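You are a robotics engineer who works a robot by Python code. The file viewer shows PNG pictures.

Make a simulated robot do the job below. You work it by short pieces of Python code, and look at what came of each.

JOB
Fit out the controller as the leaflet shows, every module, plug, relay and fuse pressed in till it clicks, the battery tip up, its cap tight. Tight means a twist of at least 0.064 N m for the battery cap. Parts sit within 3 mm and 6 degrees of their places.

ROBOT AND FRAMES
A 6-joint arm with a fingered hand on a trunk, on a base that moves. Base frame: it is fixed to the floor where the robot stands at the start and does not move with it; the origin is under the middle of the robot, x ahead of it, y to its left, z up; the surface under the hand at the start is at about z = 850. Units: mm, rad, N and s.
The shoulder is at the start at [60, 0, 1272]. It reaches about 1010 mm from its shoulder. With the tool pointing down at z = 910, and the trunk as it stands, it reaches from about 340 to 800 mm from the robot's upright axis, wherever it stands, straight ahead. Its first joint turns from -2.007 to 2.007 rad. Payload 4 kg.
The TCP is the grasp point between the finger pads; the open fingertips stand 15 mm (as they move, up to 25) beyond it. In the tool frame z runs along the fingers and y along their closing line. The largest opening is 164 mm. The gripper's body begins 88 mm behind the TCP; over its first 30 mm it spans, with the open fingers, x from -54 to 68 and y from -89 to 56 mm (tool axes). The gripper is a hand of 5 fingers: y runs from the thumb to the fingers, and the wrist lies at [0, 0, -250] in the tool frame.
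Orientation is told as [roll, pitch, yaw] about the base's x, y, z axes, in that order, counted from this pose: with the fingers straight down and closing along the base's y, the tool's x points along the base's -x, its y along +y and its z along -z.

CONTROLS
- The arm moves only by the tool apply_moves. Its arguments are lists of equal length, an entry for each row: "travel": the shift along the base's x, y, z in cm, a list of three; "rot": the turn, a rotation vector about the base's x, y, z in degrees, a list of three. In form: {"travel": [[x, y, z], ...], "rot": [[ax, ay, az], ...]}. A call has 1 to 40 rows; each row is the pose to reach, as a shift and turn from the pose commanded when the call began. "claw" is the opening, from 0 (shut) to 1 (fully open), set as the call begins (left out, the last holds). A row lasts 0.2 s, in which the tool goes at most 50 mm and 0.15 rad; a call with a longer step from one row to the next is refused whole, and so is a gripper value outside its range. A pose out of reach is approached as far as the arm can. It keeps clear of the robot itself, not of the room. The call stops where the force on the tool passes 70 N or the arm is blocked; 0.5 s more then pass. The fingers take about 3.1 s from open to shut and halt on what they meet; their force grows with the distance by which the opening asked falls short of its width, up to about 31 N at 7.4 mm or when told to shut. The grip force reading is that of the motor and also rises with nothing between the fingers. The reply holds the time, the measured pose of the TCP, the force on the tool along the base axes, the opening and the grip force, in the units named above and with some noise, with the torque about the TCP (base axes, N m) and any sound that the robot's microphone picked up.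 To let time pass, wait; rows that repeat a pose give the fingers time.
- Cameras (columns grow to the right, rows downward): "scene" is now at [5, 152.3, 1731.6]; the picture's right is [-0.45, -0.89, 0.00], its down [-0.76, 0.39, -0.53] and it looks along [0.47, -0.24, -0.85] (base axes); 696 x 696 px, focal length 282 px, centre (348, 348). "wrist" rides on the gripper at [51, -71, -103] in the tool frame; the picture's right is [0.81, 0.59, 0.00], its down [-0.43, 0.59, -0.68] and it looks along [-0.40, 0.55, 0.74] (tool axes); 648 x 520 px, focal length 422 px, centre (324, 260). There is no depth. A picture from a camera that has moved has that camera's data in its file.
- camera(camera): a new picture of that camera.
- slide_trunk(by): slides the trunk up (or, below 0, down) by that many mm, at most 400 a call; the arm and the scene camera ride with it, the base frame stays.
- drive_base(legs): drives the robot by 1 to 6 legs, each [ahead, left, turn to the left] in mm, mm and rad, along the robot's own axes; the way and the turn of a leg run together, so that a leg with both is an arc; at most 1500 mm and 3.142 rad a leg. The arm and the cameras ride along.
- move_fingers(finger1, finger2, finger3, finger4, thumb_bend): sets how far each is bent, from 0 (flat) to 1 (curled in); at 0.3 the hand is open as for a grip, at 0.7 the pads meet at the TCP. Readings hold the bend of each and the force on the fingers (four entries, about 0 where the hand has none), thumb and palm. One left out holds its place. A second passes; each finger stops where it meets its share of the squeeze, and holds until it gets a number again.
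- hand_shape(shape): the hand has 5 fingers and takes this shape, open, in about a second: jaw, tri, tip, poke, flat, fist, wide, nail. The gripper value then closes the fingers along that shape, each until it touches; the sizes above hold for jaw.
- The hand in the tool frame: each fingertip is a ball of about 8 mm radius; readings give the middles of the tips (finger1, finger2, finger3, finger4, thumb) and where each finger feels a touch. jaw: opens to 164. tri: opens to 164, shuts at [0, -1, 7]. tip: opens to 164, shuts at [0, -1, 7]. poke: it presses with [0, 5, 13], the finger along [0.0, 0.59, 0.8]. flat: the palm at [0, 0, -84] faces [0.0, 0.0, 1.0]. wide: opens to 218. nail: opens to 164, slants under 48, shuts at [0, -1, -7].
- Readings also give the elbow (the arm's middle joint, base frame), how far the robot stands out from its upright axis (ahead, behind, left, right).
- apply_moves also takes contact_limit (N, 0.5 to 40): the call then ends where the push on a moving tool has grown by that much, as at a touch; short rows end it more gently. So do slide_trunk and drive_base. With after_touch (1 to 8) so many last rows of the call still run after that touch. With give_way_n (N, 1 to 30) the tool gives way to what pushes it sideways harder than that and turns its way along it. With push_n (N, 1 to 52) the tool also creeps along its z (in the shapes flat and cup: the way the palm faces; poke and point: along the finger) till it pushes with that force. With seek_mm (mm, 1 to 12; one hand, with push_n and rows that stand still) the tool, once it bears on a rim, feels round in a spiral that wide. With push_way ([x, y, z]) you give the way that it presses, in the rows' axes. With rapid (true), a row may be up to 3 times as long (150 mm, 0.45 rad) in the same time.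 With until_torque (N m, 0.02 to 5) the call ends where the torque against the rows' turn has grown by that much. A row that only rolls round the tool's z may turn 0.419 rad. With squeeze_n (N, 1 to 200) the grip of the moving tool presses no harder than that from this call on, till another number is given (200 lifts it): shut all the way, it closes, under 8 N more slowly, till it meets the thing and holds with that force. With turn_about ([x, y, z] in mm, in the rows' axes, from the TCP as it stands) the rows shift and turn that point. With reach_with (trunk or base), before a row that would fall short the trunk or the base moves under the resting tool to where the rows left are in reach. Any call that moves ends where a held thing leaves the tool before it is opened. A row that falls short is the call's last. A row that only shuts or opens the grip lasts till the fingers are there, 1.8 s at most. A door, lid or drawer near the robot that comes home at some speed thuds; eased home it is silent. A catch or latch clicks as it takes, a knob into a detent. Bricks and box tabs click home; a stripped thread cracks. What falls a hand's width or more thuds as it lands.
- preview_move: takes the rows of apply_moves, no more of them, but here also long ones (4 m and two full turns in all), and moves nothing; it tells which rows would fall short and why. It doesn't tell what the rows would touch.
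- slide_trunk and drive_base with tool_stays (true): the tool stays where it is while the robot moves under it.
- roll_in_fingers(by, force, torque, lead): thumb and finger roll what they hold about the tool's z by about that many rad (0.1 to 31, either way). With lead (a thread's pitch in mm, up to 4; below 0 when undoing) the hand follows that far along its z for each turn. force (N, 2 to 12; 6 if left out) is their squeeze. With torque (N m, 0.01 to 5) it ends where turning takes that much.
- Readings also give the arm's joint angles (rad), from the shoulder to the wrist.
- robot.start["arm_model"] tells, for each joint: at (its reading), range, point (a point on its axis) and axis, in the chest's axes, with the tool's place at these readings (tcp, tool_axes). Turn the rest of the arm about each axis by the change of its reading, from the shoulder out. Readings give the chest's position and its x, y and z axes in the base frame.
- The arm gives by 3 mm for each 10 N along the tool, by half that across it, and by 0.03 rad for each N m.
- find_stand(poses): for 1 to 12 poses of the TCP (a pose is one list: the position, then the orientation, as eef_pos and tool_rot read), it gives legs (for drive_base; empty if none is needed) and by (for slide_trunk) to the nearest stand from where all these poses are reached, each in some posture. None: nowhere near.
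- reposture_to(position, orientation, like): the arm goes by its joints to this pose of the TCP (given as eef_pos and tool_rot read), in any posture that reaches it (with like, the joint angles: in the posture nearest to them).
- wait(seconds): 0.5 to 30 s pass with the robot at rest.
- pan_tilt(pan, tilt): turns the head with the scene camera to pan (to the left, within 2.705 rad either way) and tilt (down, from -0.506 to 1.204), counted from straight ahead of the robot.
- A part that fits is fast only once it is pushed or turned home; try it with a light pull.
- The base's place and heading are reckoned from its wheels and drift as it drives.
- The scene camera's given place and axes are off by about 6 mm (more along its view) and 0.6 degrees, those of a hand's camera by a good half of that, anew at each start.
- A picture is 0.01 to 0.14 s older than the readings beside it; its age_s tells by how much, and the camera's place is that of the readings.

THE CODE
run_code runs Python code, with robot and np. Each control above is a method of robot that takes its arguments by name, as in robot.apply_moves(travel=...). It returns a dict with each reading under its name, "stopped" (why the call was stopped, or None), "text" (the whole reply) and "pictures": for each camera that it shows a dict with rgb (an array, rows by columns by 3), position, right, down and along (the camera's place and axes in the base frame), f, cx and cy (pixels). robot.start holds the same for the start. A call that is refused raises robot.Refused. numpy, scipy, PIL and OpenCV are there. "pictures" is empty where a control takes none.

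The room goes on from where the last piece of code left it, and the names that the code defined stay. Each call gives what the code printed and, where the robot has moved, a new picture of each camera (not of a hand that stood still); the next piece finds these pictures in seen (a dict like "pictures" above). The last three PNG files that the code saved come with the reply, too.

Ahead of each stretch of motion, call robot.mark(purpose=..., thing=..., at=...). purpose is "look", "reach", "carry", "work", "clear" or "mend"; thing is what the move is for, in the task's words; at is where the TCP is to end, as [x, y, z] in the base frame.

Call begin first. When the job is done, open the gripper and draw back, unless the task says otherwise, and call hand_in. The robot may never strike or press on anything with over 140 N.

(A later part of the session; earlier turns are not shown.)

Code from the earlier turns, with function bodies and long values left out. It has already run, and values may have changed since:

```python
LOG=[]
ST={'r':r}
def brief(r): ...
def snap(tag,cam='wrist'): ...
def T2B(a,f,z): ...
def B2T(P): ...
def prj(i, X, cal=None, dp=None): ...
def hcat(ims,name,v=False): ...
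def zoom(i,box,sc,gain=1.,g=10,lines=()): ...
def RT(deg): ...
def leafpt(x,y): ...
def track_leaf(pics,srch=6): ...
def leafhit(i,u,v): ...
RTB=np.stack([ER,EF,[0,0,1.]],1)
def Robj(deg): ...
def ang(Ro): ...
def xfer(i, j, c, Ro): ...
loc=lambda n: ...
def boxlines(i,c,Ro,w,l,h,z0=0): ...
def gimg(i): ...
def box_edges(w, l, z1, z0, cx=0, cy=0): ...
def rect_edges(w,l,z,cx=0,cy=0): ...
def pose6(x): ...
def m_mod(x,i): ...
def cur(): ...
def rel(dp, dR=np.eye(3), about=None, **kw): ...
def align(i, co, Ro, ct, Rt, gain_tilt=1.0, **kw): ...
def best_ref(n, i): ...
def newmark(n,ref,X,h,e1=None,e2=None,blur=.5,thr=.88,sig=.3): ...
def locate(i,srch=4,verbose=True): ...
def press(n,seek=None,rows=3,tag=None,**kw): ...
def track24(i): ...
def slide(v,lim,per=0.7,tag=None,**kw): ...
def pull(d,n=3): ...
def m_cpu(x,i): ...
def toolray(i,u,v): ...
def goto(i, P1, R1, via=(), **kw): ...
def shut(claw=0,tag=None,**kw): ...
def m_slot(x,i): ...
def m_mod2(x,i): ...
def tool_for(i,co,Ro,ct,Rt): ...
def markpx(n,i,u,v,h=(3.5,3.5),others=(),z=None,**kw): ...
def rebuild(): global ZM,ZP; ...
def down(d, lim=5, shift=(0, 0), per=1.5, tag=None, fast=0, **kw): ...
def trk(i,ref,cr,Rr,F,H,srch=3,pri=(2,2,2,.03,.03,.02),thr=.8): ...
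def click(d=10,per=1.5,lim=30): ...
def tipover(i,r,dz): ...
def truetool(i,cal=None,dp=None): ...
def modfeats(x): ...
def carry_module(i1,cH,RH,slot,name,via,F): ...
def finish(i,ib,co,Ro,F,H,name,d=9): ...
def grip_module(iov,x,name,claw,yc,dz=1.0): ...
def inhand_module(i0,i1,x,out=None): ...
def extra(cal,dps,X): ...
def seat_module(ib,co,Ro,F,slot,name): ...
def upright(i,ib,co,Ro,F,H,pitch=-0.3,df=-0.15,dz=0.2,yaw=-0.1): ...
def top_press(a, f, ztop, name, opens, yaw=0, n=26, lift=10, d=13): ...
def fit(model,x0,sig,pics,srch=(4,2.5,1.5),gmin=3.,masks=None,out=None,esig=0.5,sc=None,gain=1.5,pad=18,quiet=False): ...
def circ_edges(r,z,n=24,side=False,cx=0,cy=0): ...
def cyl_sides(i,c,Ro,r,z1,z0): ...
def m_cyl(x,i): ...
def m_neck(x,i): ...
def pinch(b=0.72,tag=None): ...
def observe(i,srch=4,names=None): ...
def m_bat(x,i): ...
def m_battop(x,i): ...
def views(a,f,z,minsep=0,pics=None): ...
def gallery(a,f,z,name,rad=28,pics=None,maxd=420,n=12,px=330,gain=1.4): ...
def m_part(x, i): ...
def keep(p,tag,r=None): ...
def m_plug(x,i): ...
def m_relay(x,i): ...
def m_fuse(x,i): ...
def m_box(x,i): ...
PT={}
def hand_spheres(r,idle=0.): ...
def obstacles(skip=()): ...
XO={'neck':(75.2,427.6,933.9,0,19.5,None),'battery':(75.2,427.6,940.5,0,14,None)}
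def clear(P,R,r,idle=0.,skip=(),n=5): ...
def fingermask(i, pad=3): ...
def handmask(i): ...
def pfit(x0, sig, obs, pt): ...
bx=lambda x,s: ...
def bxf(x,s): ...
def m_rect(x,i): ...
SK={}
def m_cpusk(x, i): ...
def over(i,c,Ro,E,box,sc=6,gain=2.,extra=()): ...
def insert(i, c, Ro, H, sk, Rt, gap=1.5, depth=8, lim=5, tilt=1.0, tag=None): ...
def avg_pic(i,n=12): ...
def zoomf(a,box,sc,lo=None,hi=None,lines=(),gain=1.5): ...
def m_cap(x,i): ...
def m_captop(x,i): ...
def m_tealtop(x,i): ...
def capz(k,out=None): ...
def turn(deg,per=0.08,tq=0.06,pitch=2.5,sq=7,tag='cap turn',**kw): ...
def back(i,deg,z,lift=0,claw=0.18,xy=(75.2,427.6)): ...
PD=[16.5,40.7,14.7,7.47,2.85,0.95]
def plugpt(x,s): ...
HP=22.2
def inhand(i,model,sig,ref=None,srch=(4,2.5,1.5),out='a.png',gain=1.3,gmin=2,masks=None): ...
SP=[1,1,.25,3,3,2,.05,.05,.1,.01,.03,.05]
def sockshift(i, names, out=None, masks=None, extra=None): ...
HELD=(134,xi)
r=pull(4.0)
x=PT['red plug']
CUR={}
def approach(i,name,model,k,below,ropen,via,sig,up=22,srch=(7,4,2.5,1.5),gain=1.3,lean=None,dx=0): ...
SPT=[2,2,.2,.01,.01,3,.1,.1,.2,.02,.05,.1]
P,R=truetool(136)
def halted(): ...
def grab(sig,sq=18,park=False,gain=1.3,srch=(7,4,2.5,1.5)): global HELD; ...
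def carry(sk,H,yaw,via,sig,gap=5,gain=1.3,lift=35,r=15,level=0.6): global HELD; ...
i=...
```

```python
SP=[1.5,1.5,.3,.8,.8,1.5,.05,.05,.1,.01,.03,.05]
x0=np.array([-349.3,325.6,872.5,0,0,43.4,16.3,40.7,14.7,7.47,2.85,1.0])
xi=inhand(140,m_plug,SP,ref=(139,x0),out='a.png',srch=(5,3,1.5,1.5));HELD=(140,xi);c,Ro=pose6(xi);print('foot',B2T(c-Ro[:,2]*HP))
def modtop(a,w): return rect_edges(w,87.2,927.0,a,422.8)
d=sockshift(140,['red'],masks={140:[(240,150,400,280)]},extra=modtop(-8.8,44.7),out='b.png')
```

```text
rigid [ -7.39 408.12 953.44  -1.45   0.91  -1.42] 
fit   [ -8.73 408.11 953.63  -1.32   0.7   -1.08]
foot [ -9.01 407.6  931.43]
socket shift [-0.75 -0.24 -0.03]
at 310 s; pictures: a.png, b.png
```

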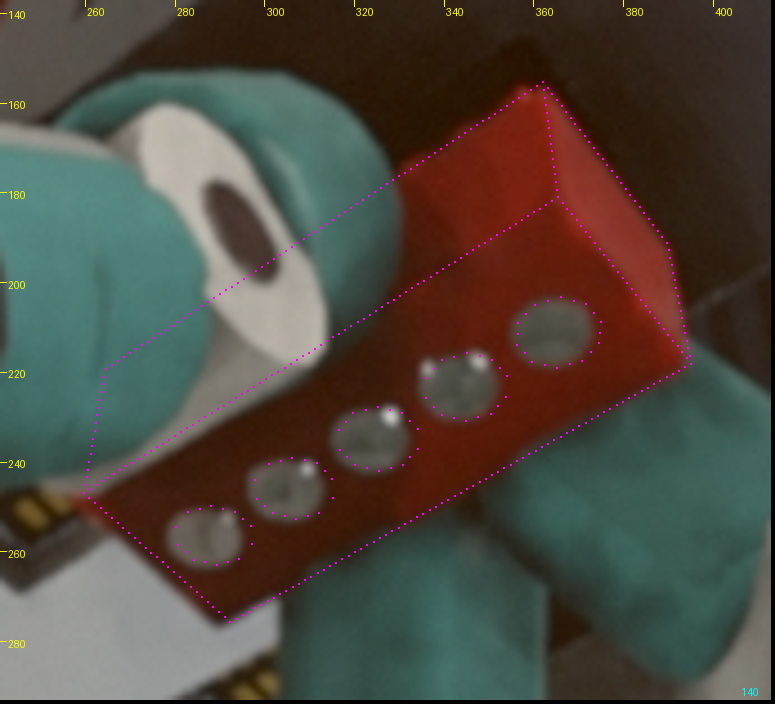

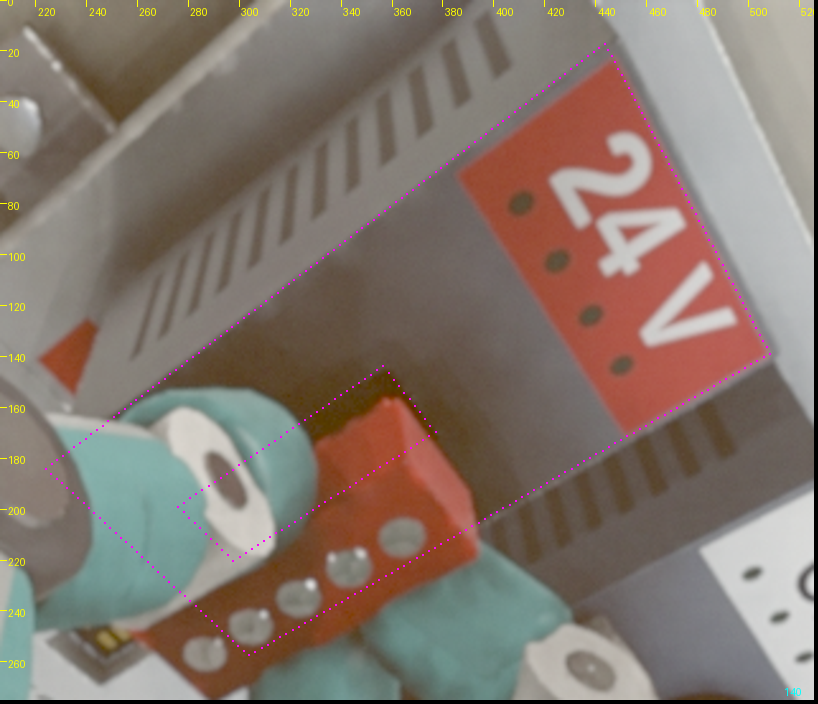

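```python
def snapped(): return 'snap' in ST['r']['text'].split('heard')[-1] if 'heard' in ST['r']['text'] else False
def put(sk,H,yaw,sig,full=7.3,lim=7,gain=1.3,push=13):
    global HELD
    i,x=HELD;c,Ro=pose6(x);robot.mark(purpose='work',thing=CUR['name'],at=list(truetool(i)[0]-[0,0,(c-Ro[:,2]*H)[2]-sk[2]+full]))
    j=insert(i,c,Ro,H,sk,Robj(yaw),gap=1.5,depth=full+3,lim=lim,tag=CUR['name']+' in')
    c2,R2=xfer(i,j,c,Ro);ft=B2T(c2-R2[:,2]*H);CUR['snap']=snapped();CUR['err']=np.array(sk[:2])-ft[:2]
    if sk[2]-ft[2]>full-3 and not CUR['snap']:
        click(d=6,per=1.0,lim=push);CUR['snap']=snapped();j=snap(CUR['name']+' click');locate(j)
    xx=inhand(j,CUR['model'],[1.5,1.5,.8,2,2,1.5]+list(sig[6:]),out='b.png',gain=gain,srch=(7,4,2.5,1.5));c,Ro=pose6(xx);print('foot',B2T(c-Ro[:,2]*H),'socket',sk[:3],'snap',CUR['snap']);return j
i=put(SK['red'][:3]+[-.15,-.1,0],HP,-0.3,SP)
```

```text
shift [-0.35 -0.26 -2.86] rot [ 1.31 -0.72  0.77]
t: 312.2 | eef_pos: [387.8, -129.3, 949.4] | tool_rot: [-0.004, -0.001, 2.773] | contact_force: [1.1, 0.6, -0.2] | ft_torque: [0.02, 0.03, 0.02] | grip_width: 17.2 | grasp_force: 17.8 | bend: [0.27, 0.68, 0.68, 0.21, 0.65] | finger forces: [0.0, 10.8, 8.3, 0.1, 20.3, 0.0] | fingertips: [[89.2, -28.4, 5.6], [7.8, 10.6, 6.1], [-7.5, 10.2, 5.0], [-94.2, -31.4, 4.4], [0.4, -15.9, 6.5]] | touch: [-, [8.0, 5.9, 5.8], [-8.3, 5.6, 5.8], -, [0.7, -11.4, 6.4]] | joints allow a turn about the tool's z of: [1.222, -4.712] | stopped in row 8: the force on the tool changed by as much as was asked; the commanded pose now lies on the row's line, as far along as the tool got
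pic 141 red plug in
located 141 marks 10 plate 10 med 0.79 max 2.84 [ 0.45 -0.25  0.46] [-1.09 -2.27 -1.18]
foot if rigid [ -9.02 408.   924.16] depth 2.8
rigid [ -9.01 408.05 946.36  -0.13   0.02  -0.57] 
fit   [-10.61 408.49 948.01  -0.36  -2.48  -0.96]
foot [ -9.65 408.34 925.83] socket [ -9.01 407.9  927.  ] snap False
at 312 s; pictures: scene, wrist, b.png
```

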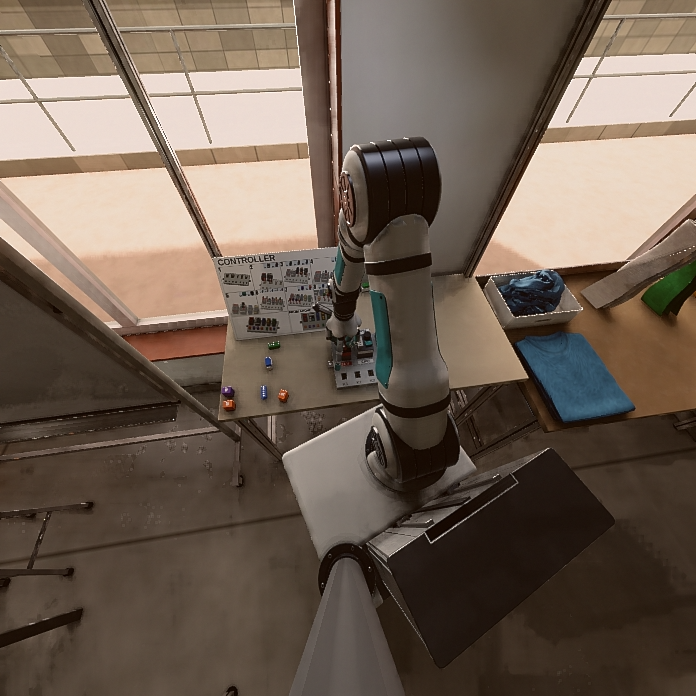

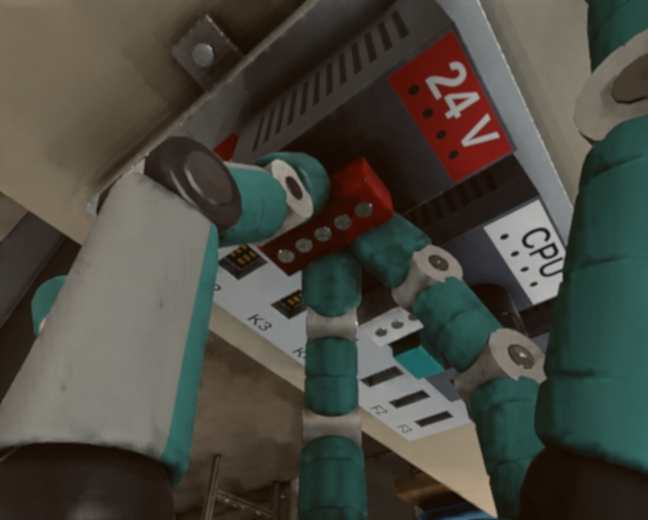

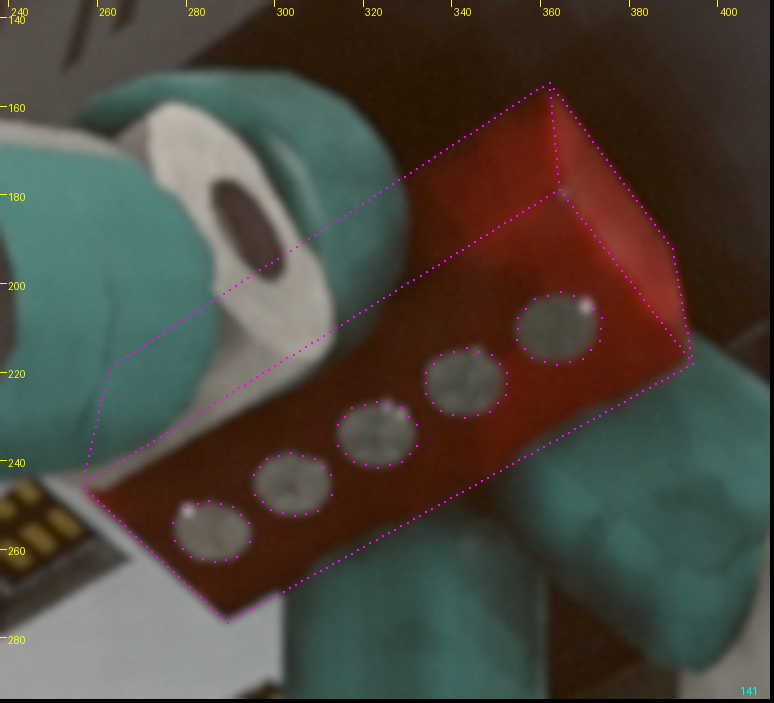

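```python
r=click(d=10,per=1.2,lim=15);print(snapped())
i=snap('red click');locate(i);c2,R2=xfer(HELD[0],i,*pose6(HELD[1]));print('rigid top',B2T(c2))
```

```text
t: 314.4 | eef_pos: [388.1, -128.7, 942.9] | tool_rot: [-0.006, 0.0, 2.773] | contact_force: [0.2, -0.7, 10.4] | ft_torque: [0.02, -0.01, 0.03] | grip_width: 17.9 | grasp_force: 18.3 | bend: [0.27, 0.68, 0.68, 0.21, 0.65] | finger forces: [0.0, 12.8, 9.9, 0.0, 22.5, 0.0] | fingertips: [[89.2, -28.4, 5.6], [7.9, 11.2, 5.2], [-7.5, 10.2, 5.0], [-94.2, -31.4, 4.4], [0.4, -15.9, 6.5]] | touch: [-, [8.0, 6.3, 5.9], [-8.3, 6.1, 4.5], -, [-0.7, -11.9, 6.1]] | joints allow a turn about the tool's z of: [1.222, -4.712] | heard: snap
True
pic 142 red click
located 142 marks 11 plate 11 med 0.59 max 8.14 [-0.71  1.19 -0.37] [-0.43 -0.78 -1.02]
rigid top [ -8.62 408.01 939.89]
at 314 s; pictures: scene, wrist
```

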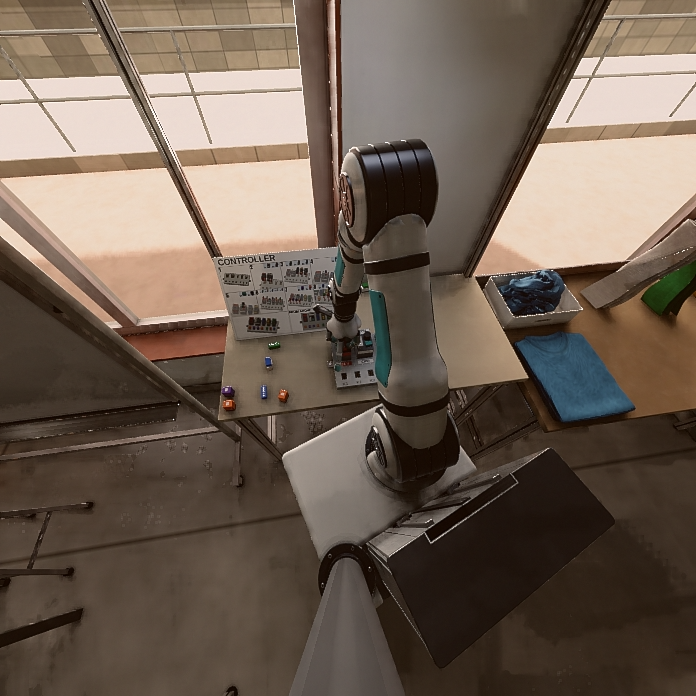

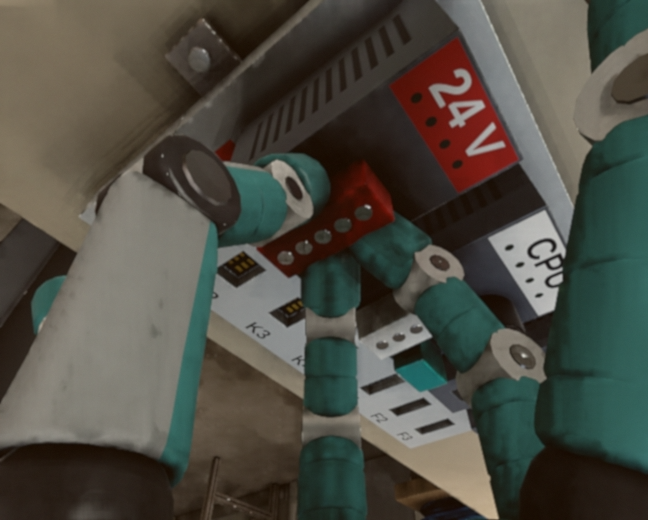

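```python
def letgo(sk,ztop,W,L,pullN=3.5):
    Fz=ST['r']['contact_force'][2];r=pull(0.42*(max(Fz,0)+pullN))
    ok=r['mean force'][2]<-1.5;print('HOLDS' if ok else 'CHECK',r['mean force'])
    if not ok: return None
    n=CUR['name'];robot.mark(purpose='clear',thing=n,at=list(np.array(r['eef_pos'])+[0,0,30]))
    i=shut(2*(CUR['ropen']-8)/164,tag=n+' released');locate(i)
    x=PT.pop(n);XO[n+' seated']=(sk[0],sk[1],ztop+1,0,W,L)
    xx=fit(CUR['model'],[sk[0],sk[1],ztop,0,0,-.2,*x[6:]],[.2,.2,1.5,1,1,1]+[.01]*(len(x)-6),[i],srch=(5,3,1.5),gmin=2,out='c.png',gain=1.3,quiet=True);print('seated',xx[:6]);return i
def options(name,sk,ztop,below,ropen,rg,ks=(0,180),dx=0):
    x=PT[name]
    for k in ks:
        Rg=RT(x[5]-k);Pg=T2B(x[0],x[1],x[2]-below+6.8)+Rg[:,1]*0.06*x[6]+Rg[:,0]*dx;Rs=RT(-k);Ps=T2B(sk[0],sk[1],ztop-below+6.8)+Rs[:,1]*0.06*x[6]+Rs[:,0]*dx
        print(name,k,'RT',round(x[5]-k),'\n pick',clear(Pg,Rg,ropen,n=3,skip=(name,)),clear(Pg,Rg,rg,.3,skip=(name,),n=2),'\n seat',clear(Ps,Rs,ropen,1,n=3),'flat',clear(Ps,Rs,ropen,0,n=3))
i=letgo(SK['red'],942,16.5,40.7)
for n in ('blue','green','yellow'):
    x=PT[n+' plug'];PT[n+' plug']=np.array([*x[:2],872.4,0,0,x[5],*PD]);options(n+' plug',SK[n],942,4.2,21.8,15)
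```

```text
t: 315.5 | eef_pos: [387.2, -128.0, 944.5] | tool_rot: [-0.004, -0.001, 2.773] | contact_force: [0.3, 0.3, -2.6] | mean force: [1.0, 0.48, -2.6] | ft_torque: [0.01, 0.01, 0.0] | grip_width: 17.5 | grasp_force: 18.3 | bend: [0.27, 0.67, 0.67, 0.21, 0.65] | finger forces: [0.0, 10.2, 7.8, 0.0, 18.8, 0.1] | fingertips: [[89.2, -28.4, 5.6], [8.8, 11.4, 5.4], [-9.0, 11.8, 5.7], [-94.2, -31.4, 4.4], [0.4, -15.9, 6.5]] | touch: [-, [8.3, 6.1, 5.8], [-9.1, 5.6, 5.8], -, [-0.4, -11.0, 6.8]] | joints allow a turn about the tool's z of: [1.222, -4.712]
HOLDS [1.0, 0.48, -2.6]
t: 317.0 | eef_pos: [387.1, -127.8, 945.8] | tool_rot: [-0.004, -0.001, 2.773] | contact_force: [-0.3, -0.1, -0.7] | mean force: [0.69, -0.1, -0.75] | ft_torque: [0.02, 0.01, 0.02] | grip_width: 28.2 | grasp_force: 0.1 | bend: [0.09, 0.64, 0.64, 0.1, 0.63] | finger forces: [0.0, 0.0, 0.0, 0.0, 0.0, 0.0] | fingertips: [[108.2, -34.6, -6.2], [13.7, 16.8, 6.1], [-12.1, 16.8, 6.1], [-108.5, -35.3, -6.7], [-0.4, -21.3, 5.5]] | joints allow a turn about the tool's z of: [1.222, -4.712]
pic 143 red plug released
located 143 marks 11 plate 11 med 0.57 max 3.59 [-0.53 -0.64 -0.42] [ 0.28 -1.01 -2.49]
seated [ -9.35 408.04 941.85   0.07  -0.77  -1.25]
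blue plug 0 RT 2 
 pick [(-4.1, 'blue fuse', -10), (9.1, 'table', 54), (11.2, 'orange3', -90)] [(-8.2, 'blue fuse', -10), (9.1, 'table', 54)] 
 seat [(2.3, 'cap', 126), (2.7, 'IN', 54), (8.2, 'teal', 54)] flat [(2.3, 'cap', 126), (2.7, 'IN', 54), (8.2, 'teal', 54)]
blue plug 180 RT -178 
 pick [(6.9, 'orange3', 126), (9.1, 'table', 54), (37.8, 'blue fuse', 190)] [(9.1, 'table', 54), (12.9, 'orange3', 126)] 
 seat [(2.2, 'IN', 54), (5.1, 'teal', -90), (5.7, 'cap', -90)] flat [(2.2, 'IN', 54), (5.1, 'teal', -90), (5.7, 'cap', -90)]
green plug 0 RT 95 
 pick [(9.1, 'table', 54), (12.7, 'blue fuse', 126), (102.3, 'plate', 190)] [(9.1, 'table', 54), (17.5, 'blue fuse', 126)] 
 seat [(2.0, '010', 54), (16.6, 'OUT', 54), (57.3, 'plate', 54)] flat [(2.0, '010', 54), (16.6, 'OUT', 54), (57.3, 'plate', 54)]
green plug 180 RT -85 
 pick [(9.1, 'table', 54), (11.8, 'blue fuse', -90), (85.1, 'plate', -10)] [(9.1, 'table', 54), (15.9, 'blue fuse', -90)] 
 seat [(2.0, '010', 54), (14.4, 'OUT', -90), (57.3, 'plate', 54)] flat [(2.0, '010', 54), (14.4, 'OUT', -90), (57.3, 'plate', 54)]
yellow plug 0 RT 92 
 pick [(9.1, 'table', 54), (32.9, 'OUT', 126), (33.0, 'plate', 126)] [(9.1, 'table', 54), (38.2, 'plate', 126)] 
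 seat [(2.1, 'OUT', 126), (13.7, '010', -90), (15.0, 'IN', 126)] flat [(2.1, 'OUT', 126), (13.7, '010', -90), (15.0, 'IN', 126)]
yellow plug 180 RT -88 
 pick [(9.1, 'table', 54), (22.8, '010', -90), (28.0, 'plate', 190)] [(9.1, 'table', 54), (28.7, 'plate', 190)] 
 seat [(2.0, 'OUT', 54), (12.9, 'IN', -90), (15.8, '010', 54)] flat [(2.0, 'OUT', 54), (12.9, 'IN', -90), (15.8, '010', 54)]
at 317 s; pictures: scene, wrist, c.png
```

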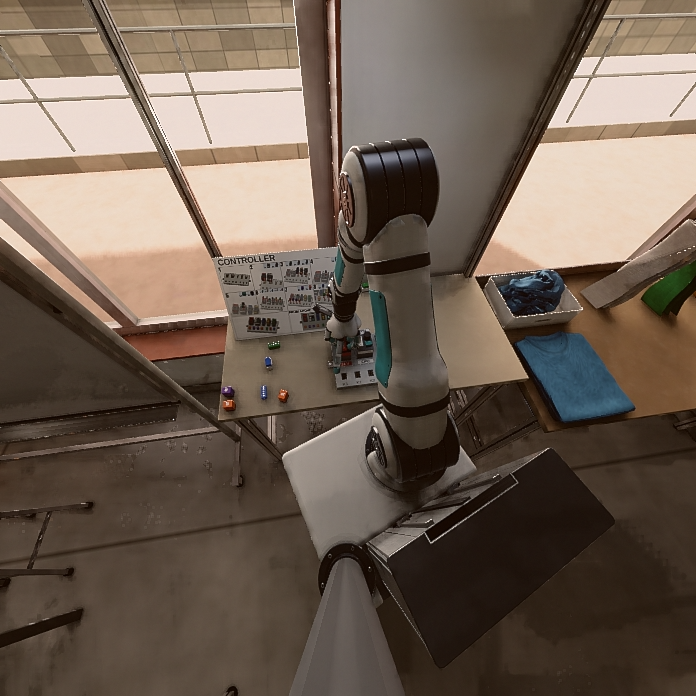

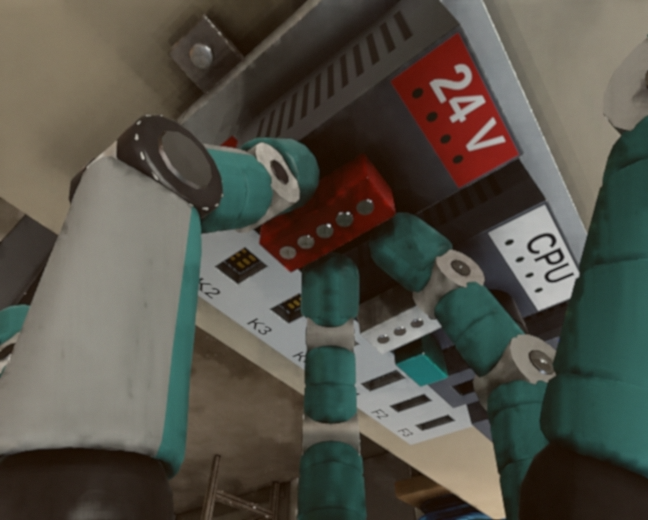

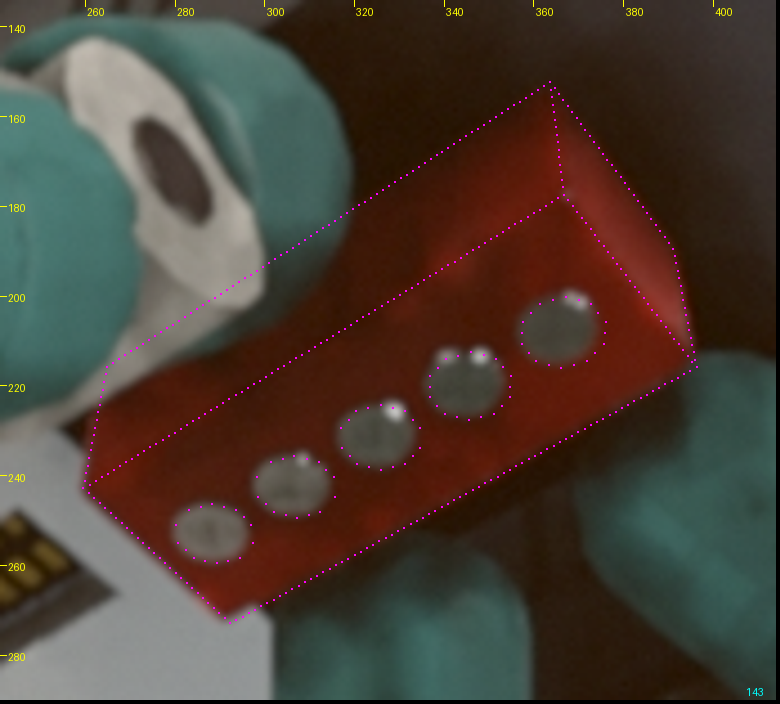

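```python
xw_=fit(m_plug,[47,407.8,942.5,0,0,-.2,*PD],[.5,.5,1.5,1.5,1.5,1,.05,.05,.1,.01,.03,.05],[136,143,142],srch=(4,2.5,1.5),gmin=2,out='a.png',gain=1.3,masks={143:[(405,270,520,300),(435,270,520,400)],142:[(390,260,520,312),(425,270,520,400)]})
```

```text
fit [ 46.58 408.24 943.36  -1.55  -0.77  -0.3   16.61  40.7   14.72   7.47   2.83   0.94] sd [0.05 0.05 0.06 0.19 0.28 0.15] n 372 in 0.87
at 317 s; pictures: a.png
```

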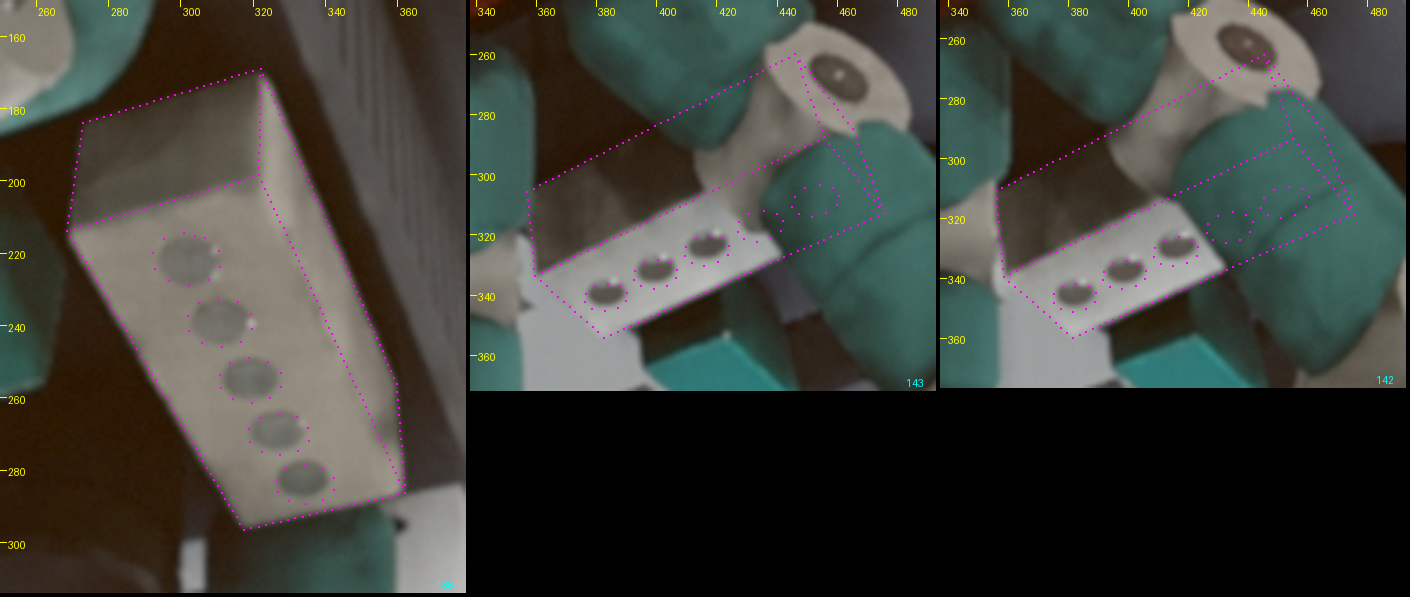

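```python
for k in (134,135,136):
    print(k,fit(m_plug,[46.7,408.1,943,0,0,-.2,*PD],[.15,.15,1.5,1.5,1.5,1,.05,.05,.1,.01,.03,.05],[k],srch=(4,2.5,1.5),gmin=2,quiet=True)[:6], sockshift(k,['red']))
for k in (142,143):
    print(k,fit(m_plug,[-9,408.1,942,0,0,-.2,*PD],[.15,.15,1.5,1.5,1.5,1,.05,.05,.1,.01,.03,.05],[k],srch=(4,2.5,1.5),gmin=2,quiet=True)[:6])
hcat([zoomf(LOG[k]['rgb'].astype(float),(255,130,400,320),4.5,lo=5,hi=70,gain=1.3) for k in (135,136)],'a.png')
```

```text
socket shift [-0.35 -0.24  0.05]
134 [ 46.97 407.94 943.49   0.08   1.03  -0.38] [-0.35 -0.24  0.05]
socket shift [-0.4  -0.22  0.05]
135 [ 46.93 407.93 943.39  -1.22   1.11   0.06] [-0.4  -0.22  0.05]
socket shift [-0.38 -0.03  0.03]
136 [ 46.66 408.05 943.67  -1.71   0.81  -0.38] [-0.38 -0.03  0.03]
142 [ -9.14 408.1  942.    -0.09   1.25  -0.9 ]
143 [ -9.31 408.03 941.83   0.05  -0.74  -1.25]
at 317 s; pictures: a.png
```

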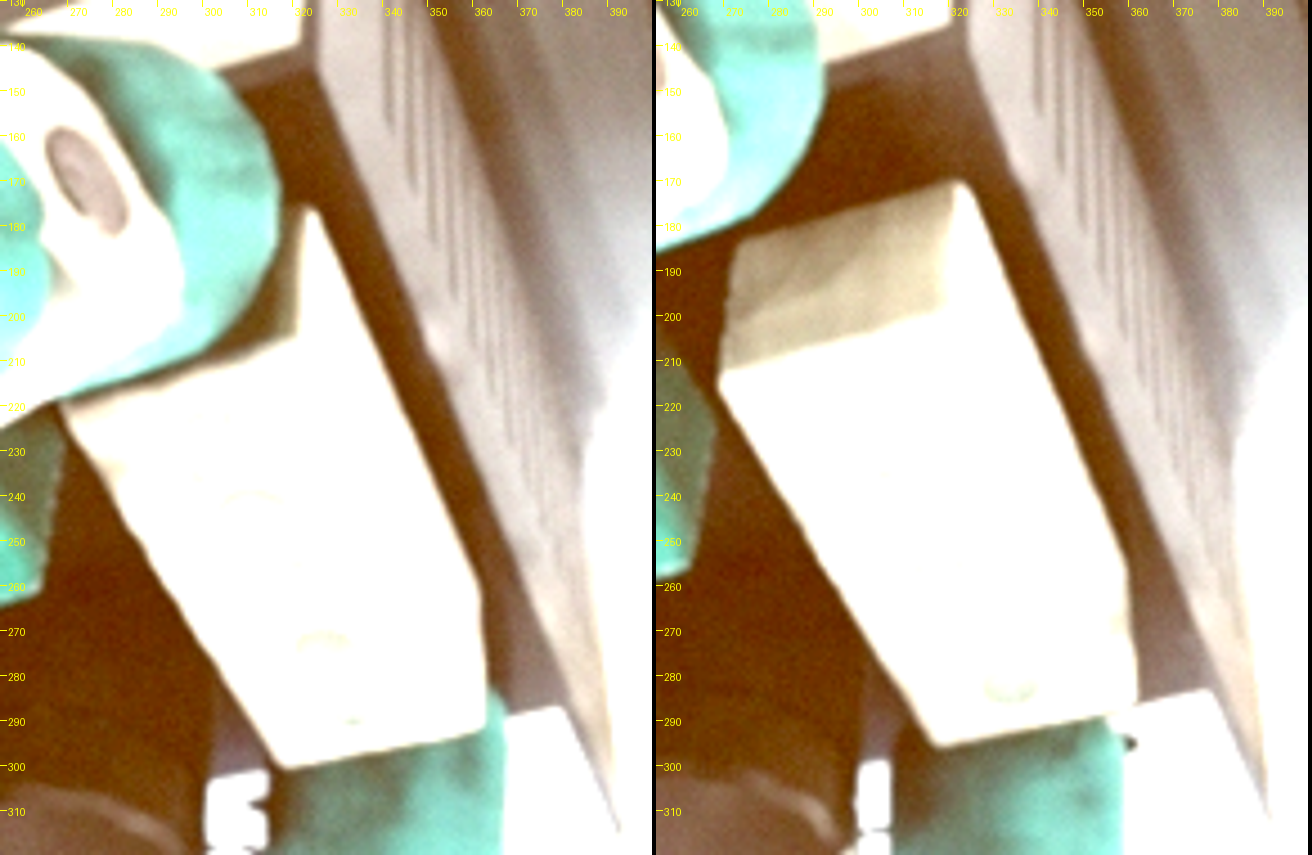

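```python
P,R=truetool(143);Pw=T2B(47.0+0.6,406.3,944+15.3+4)
print(clear(Pw-[0,0,6],RT(-180),8.5,0,skip=('white',)))
robot.mark(purpose='work',thing='white plug',at=list(Pw-[0,0,6]))
i=goto(143,P+T2B(2,0,21),R,tag='off red',step=15,quiet=True);locate(i,verbose=False)
i=goto(i,Pw,RT(-180),via=[(Pw+T2B(-8,0,4),RT(-180))],tag='over white top',claw=0.03,step=15,hold=1);locate(i);print(B2T(truetool(i)[0]))
i=down(13,lim=16,per=1.3,tag='white pressed');locate(i);print(B2T(truetool(i)[0]))
zoom(i,(220,110,440,320),4,gain=1.5).save('a.png')
```

```text
[(1.2, 'cap', 54), (3.4, 'teal', 126), (14.7, 'CPU', 54), (25.0, 'red plug seated', -90), (26.0, '24V', -90)]
pic 144 off red
t: 319.6 | eef_pos: [367.4, -177.8, 963.6] | tool_rot: [-0.003, 0.002, 2.804] | contact_force: [0.6, 0.5, 0.7] | ft_torque: [-0.01, -0.05, -0.01] | grip_width: 8.4 | grasp_force: 16.6 | bend: [0.12, 0.71, 0.71, 0.1, 0.68] | finger forces: [0.0, 0.0, 0.1, 0.0, 0.0, 0.0] | fingertips: [[106.4, -33.8, -5.1], [6.1, 5.2, 4.8], [-5.7, 5.6, 4.3], [-107.3, -35.3, -5.9], [0.0, -5.2, 2.0]] | joints allow a turn about the tool's z of: [1.396, -4.538]
pic 145 over white top
located 145 marks 10 plate 10 med 0.56 max 1.09 [-0.14  0.1  -0.64] [ 2.47  0.11 -0.15]
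[ 47.34 406.14 963.99]
t: 322.1 | eef_pos: [366.1, -180.1, 955.1] | tool_rot: [0.0, 0.007, 2.804] | contact_force: [-1.4, -2.1, 14.2] | ft_torque: [-0.08, 0.03, 0.01] | grip_width: 7.7 | grasp_force: 11.4 | bend: [0.16, 0.71, 0.71, 0.15, 0.68] | finger forces: [0.1, 12.0, 14.5, 0.0, 0.1, 0.0] | fingertips: [[101.8, -32.5, -2.0], [5.5, 4.1, 4.4], [-7.6, 4.1, 3.8], [-101.5, -33.3, -1.2], [-0.3, -5.4, 4.0]] | touch: [-, [1.0, 3.0, 7.5], [-1.4, 3.6, 8.2], -, -] | joints allow a turn about the tool's z of: [1.396, -4.538]
pic 146 white pressed
located 146 marks 11 plate 11 med 0.59 max 1.18 [-0.18  0.35  0.57] [ 2.81  0.43 -0.85]
[ 48.87 406.45 955.22]
at 322 s; pictures: scene, wrist, a.png
```

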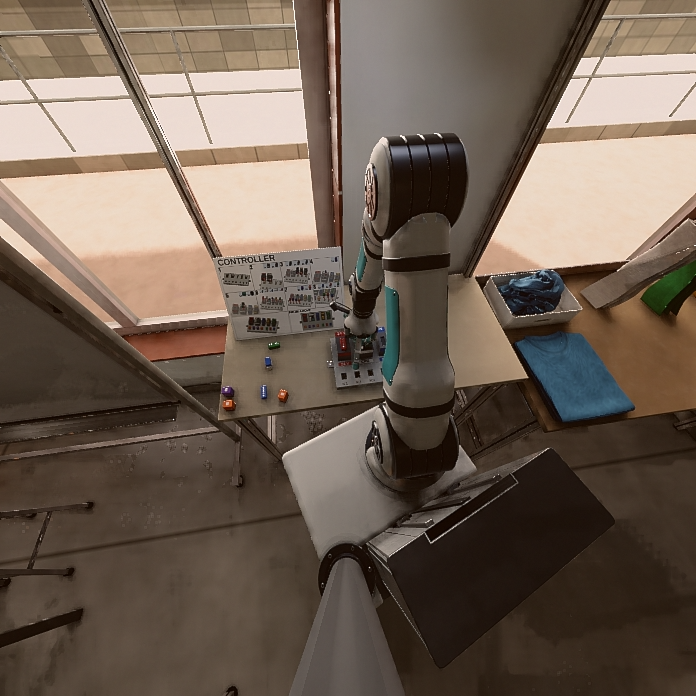

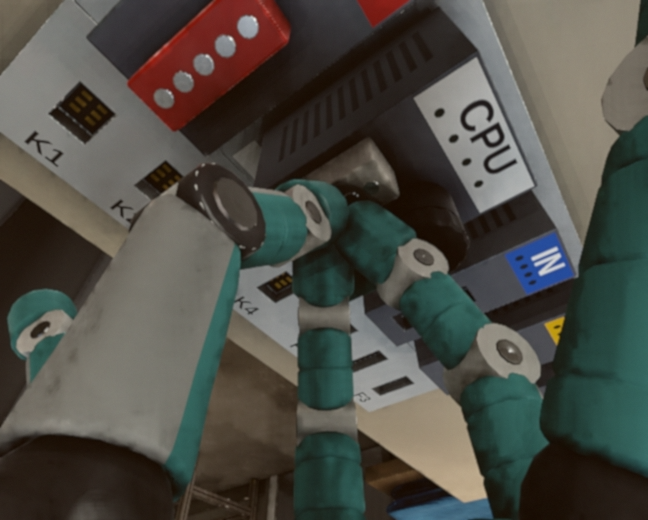

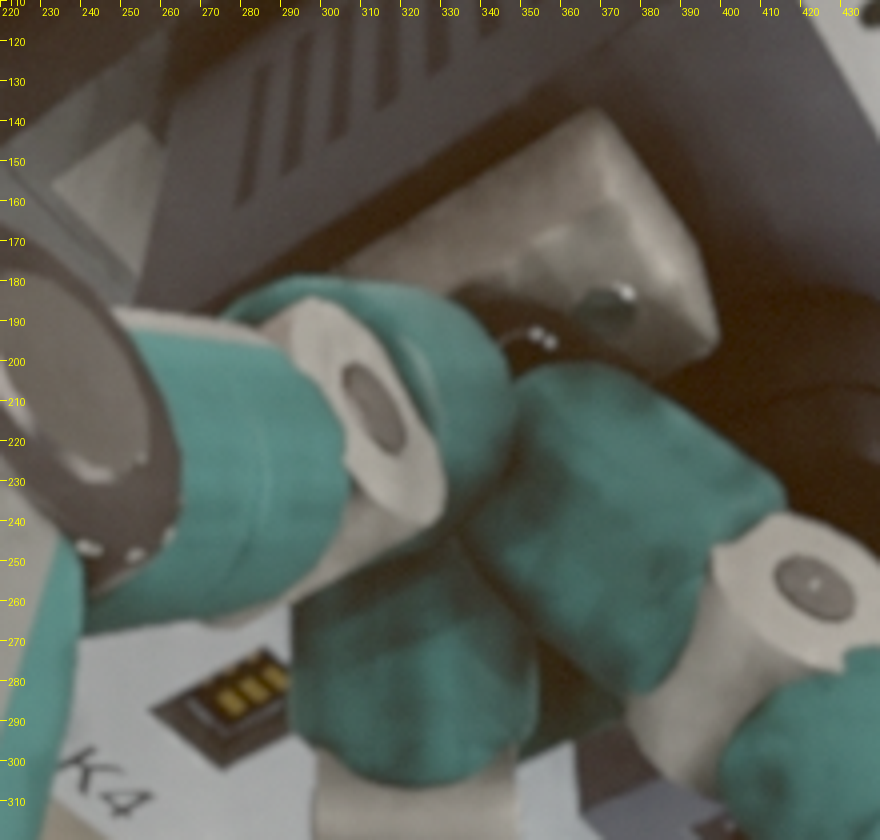

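```python
ims=[]
for k in (145,146):
    x_,im=fit(m_plug,[46.7,408.1,943,0,0,-.2,*PD],[.15,.15,1.5,.7,.7,.5,.05,.05,.1,.01,.03,.05],[k],srch=(4,2.5,1.5),gmin=2,quiet=True,out='',sc=4.5,masks={k:[(250,180,340,300)]});ims.append(im);print(k,x_[:6])
hcat(ims,'a.png')
x_=fit(m_plug,[-9,408.1,942,0,0,-.2,*PD],[.5,.5,1.5,1.5,1.5,1,.1,.1,.3,.01,.03,.1],[143,145,146],srch=(4,2.5,1.5),gmin=2,out='b.png')
```

```text
145 [ 46.77 408.35 942.98   0.21  -0.39  -0.22]
146 [ 46.7  408.18 942.89   0.73   0.32  -0.28]
fit [ -9.05 407.49 941.36  -0.23  -0.89  -1.16  16.96  40.96  14.8    7.47   2.82   0.87] sd [0.04 0.05 0.11 0.24 0.47 0.11] n 526 in 0.78
at 322 s; pictures: a.png, b.png
```

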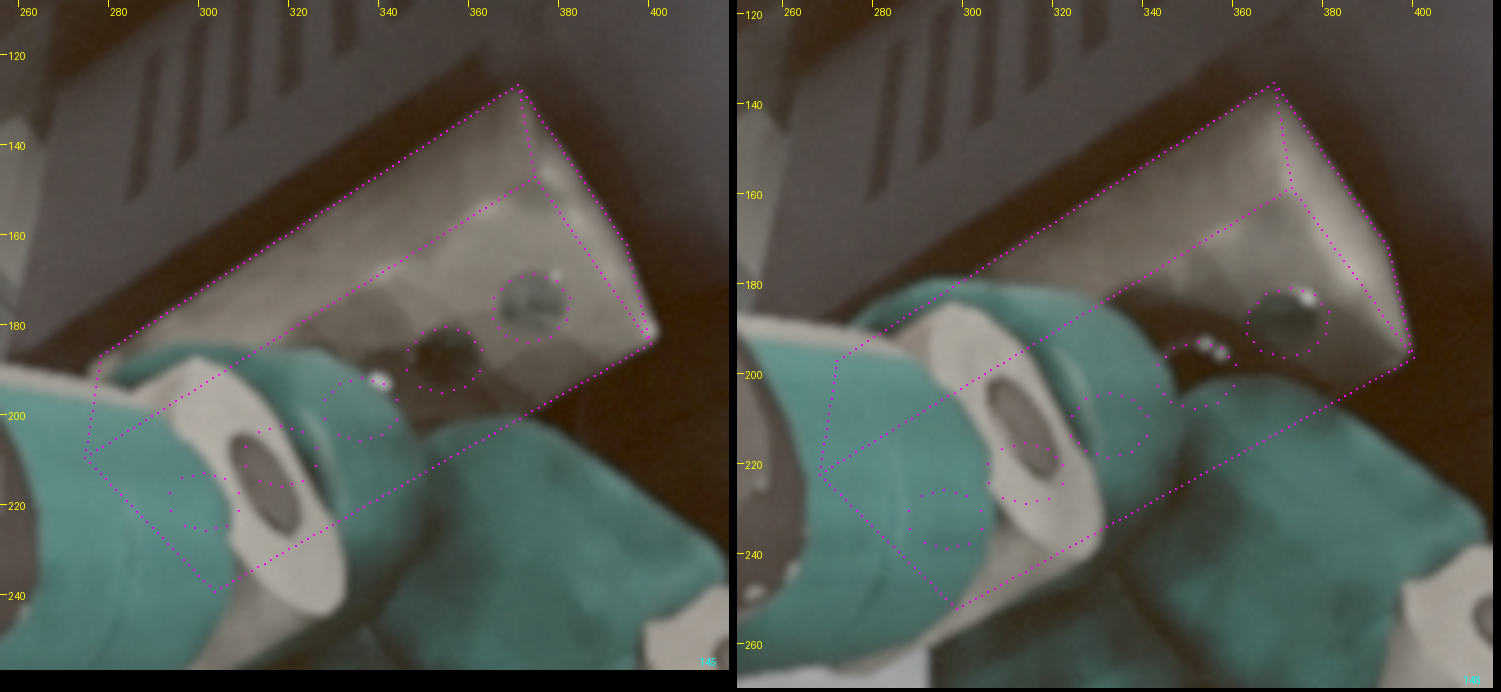

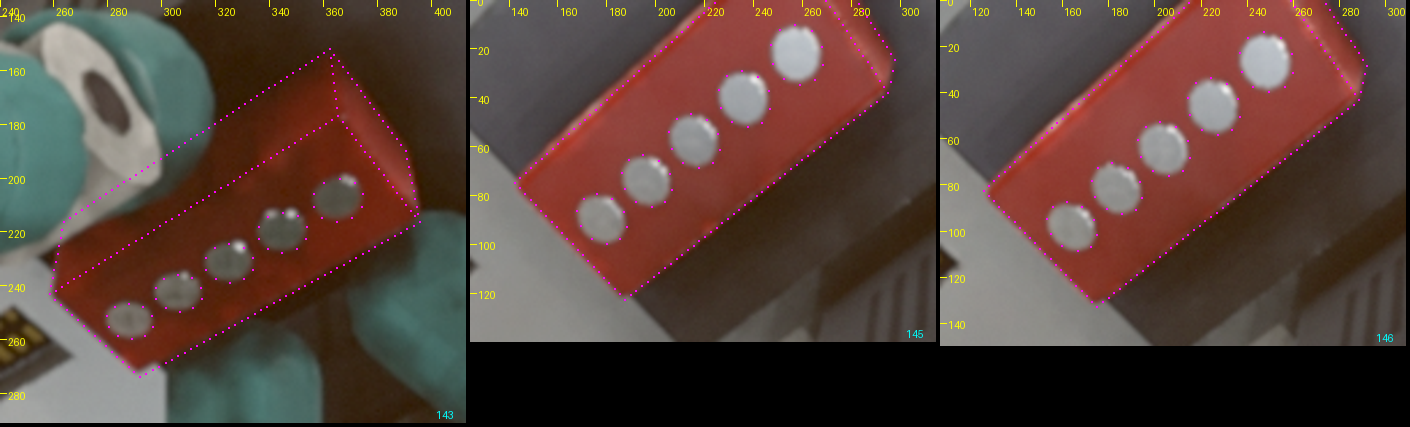

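```python
ims=[]
for k,n in ((103,'white'),(111,'white'),(126,'white'),(111,'red'),(132,'red'),(80,'yellow')):
    s=SK[n];c=T2B(*s[:3]);u=prj(k,c);box=(int(u[0])-70,max(0,int(u[1])-70),min(648,int(u[0])+70),int(u[1])+70)
    L=[[prj(k,c+RTB@e[0]),prj(k,c+RTB@e[1])] for z in (-7.5,) for e in rect_edges(s[6]-.4,s[7]-.4,z)]
    a=LOG[k]['rgb'].astype(float);ims.append(hcat([zoomf(a,box,2.4,lo=12,hi=70),zoomf(a,box,2.4,lo=12,hi=70,lines=L)],None))
hcat([hcat(ims[k:k+2],None) for k in (0,2,4)],'a.png',v=True)
```

```text
at 322 s; pictures: a.png
```

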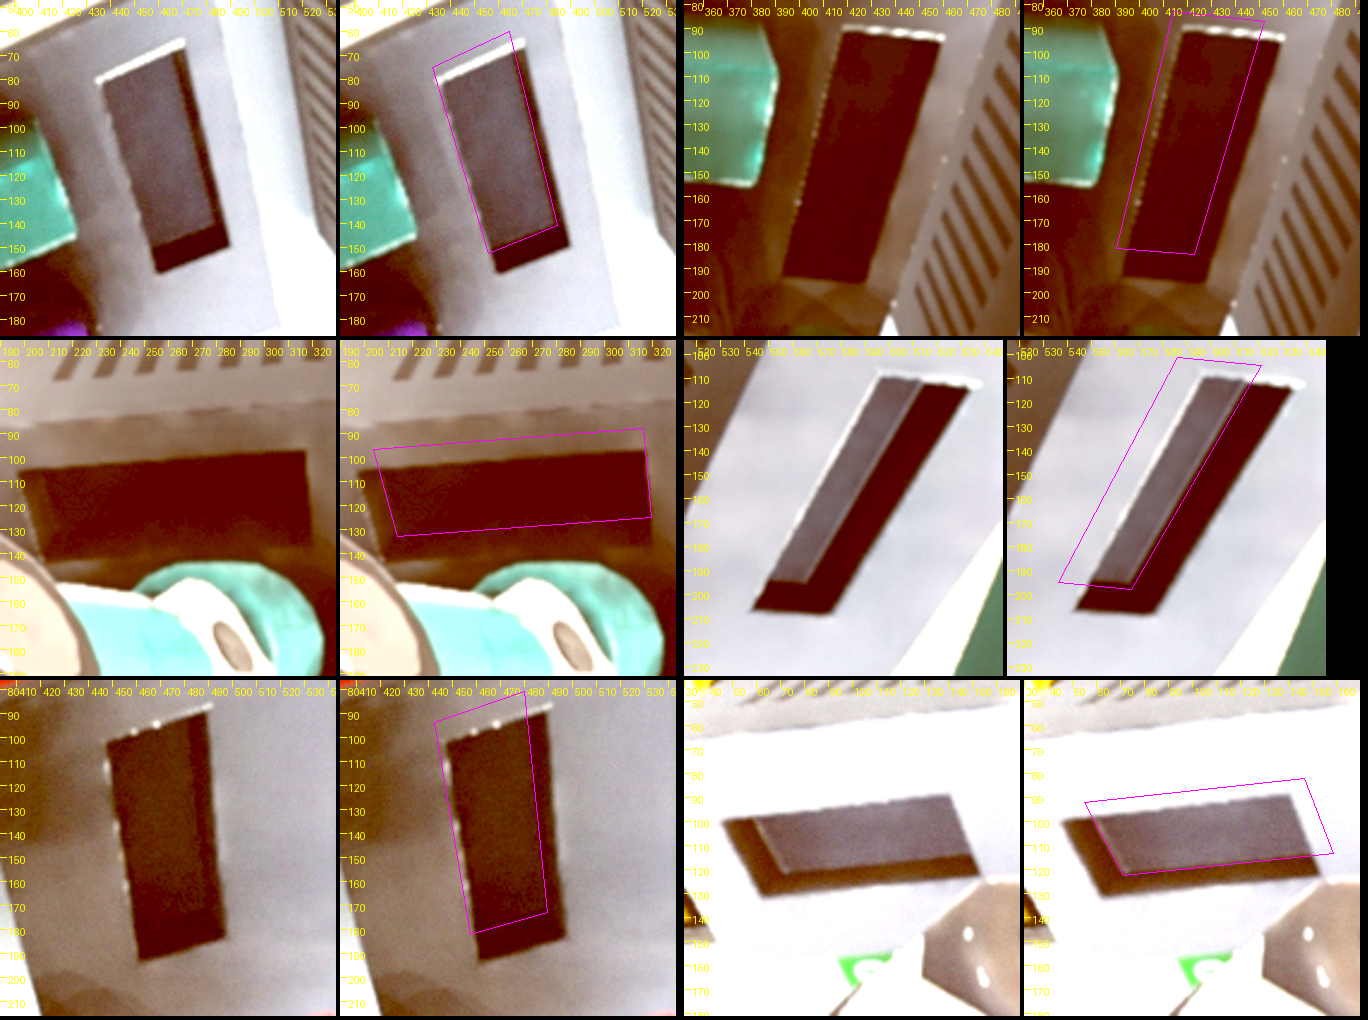

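```python
sh=T2B(-1.5,-0.5,0)
r=robot.apply_moves(travel=[[sh[0]/10*min(1,k/2),sh[1]/10*min(1,k/2),-.11*k] for k in range(1,7)],rot=[[0,0,0]]*6,contact_limit=15);ST['r']=r;brief(r)
i=snap('white pressed2');locate(i);print(B2T(truetool(i)[0]))
x_=fit(m_plug,[46.7,408.1,942.5,0,0,-.2,*PD],[.15,.15,1.5,.7,.7,.5,.05,.05,.1,.01,.03,.05],[i],srch=(4,2.5,1.5),gmin=2,out='a.png',sc=4.5,masks={i:[(250,180,340,300)]})
```

```text
t: 324.0 | eef_pos: [368.4, -180.0, 955.3] | tool_rot: [0.003, 0.011, 2.807] | contact_force: [0.1, -2.0, 4.2] | ft_torque: [-0.08, -0.04, 0.01] | grip_width: 7.1 | grasp_force: 12.0 | bend: [0.27, 0.71, 0.71, 0.2, 0.68] | finger forces: [0.0, 0.0, 0.0, 0.0, 0.0, 0.1] | fingertips: [[89.3, -28.8, 4.4], [6.2, 4.4, 4.4], [-5.6, 5.1, 4.6], [-95.4, -31.0, 2.2], [-0.3, -5.4, 4.0]] | joints allow a turn about the tool's z of: [1.396, -4.538] | stopped in row 6: the force on the tool changed by as much as was asked; the commanded pose now lies on the row's line, as far along as the tool got
pic 147 white pressed2
located 147 marks 10 plate 10 med 0.71 max 1.03 [ 0.15 -1.7   0.31] [ 0.86  0.13 -1.25]
[ 47.19 407.92 955.88]
fit [ 46.68 408.09 942.84   1.34   0.44  -0.07  16.51  40.7   14.73   7.47   2.85   0.95] sd [0.14 0.1  0.31 0.43 0.47 0.35] n 73 in 0.78
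at 324 s; pictures: scene, wrist, a.png
```

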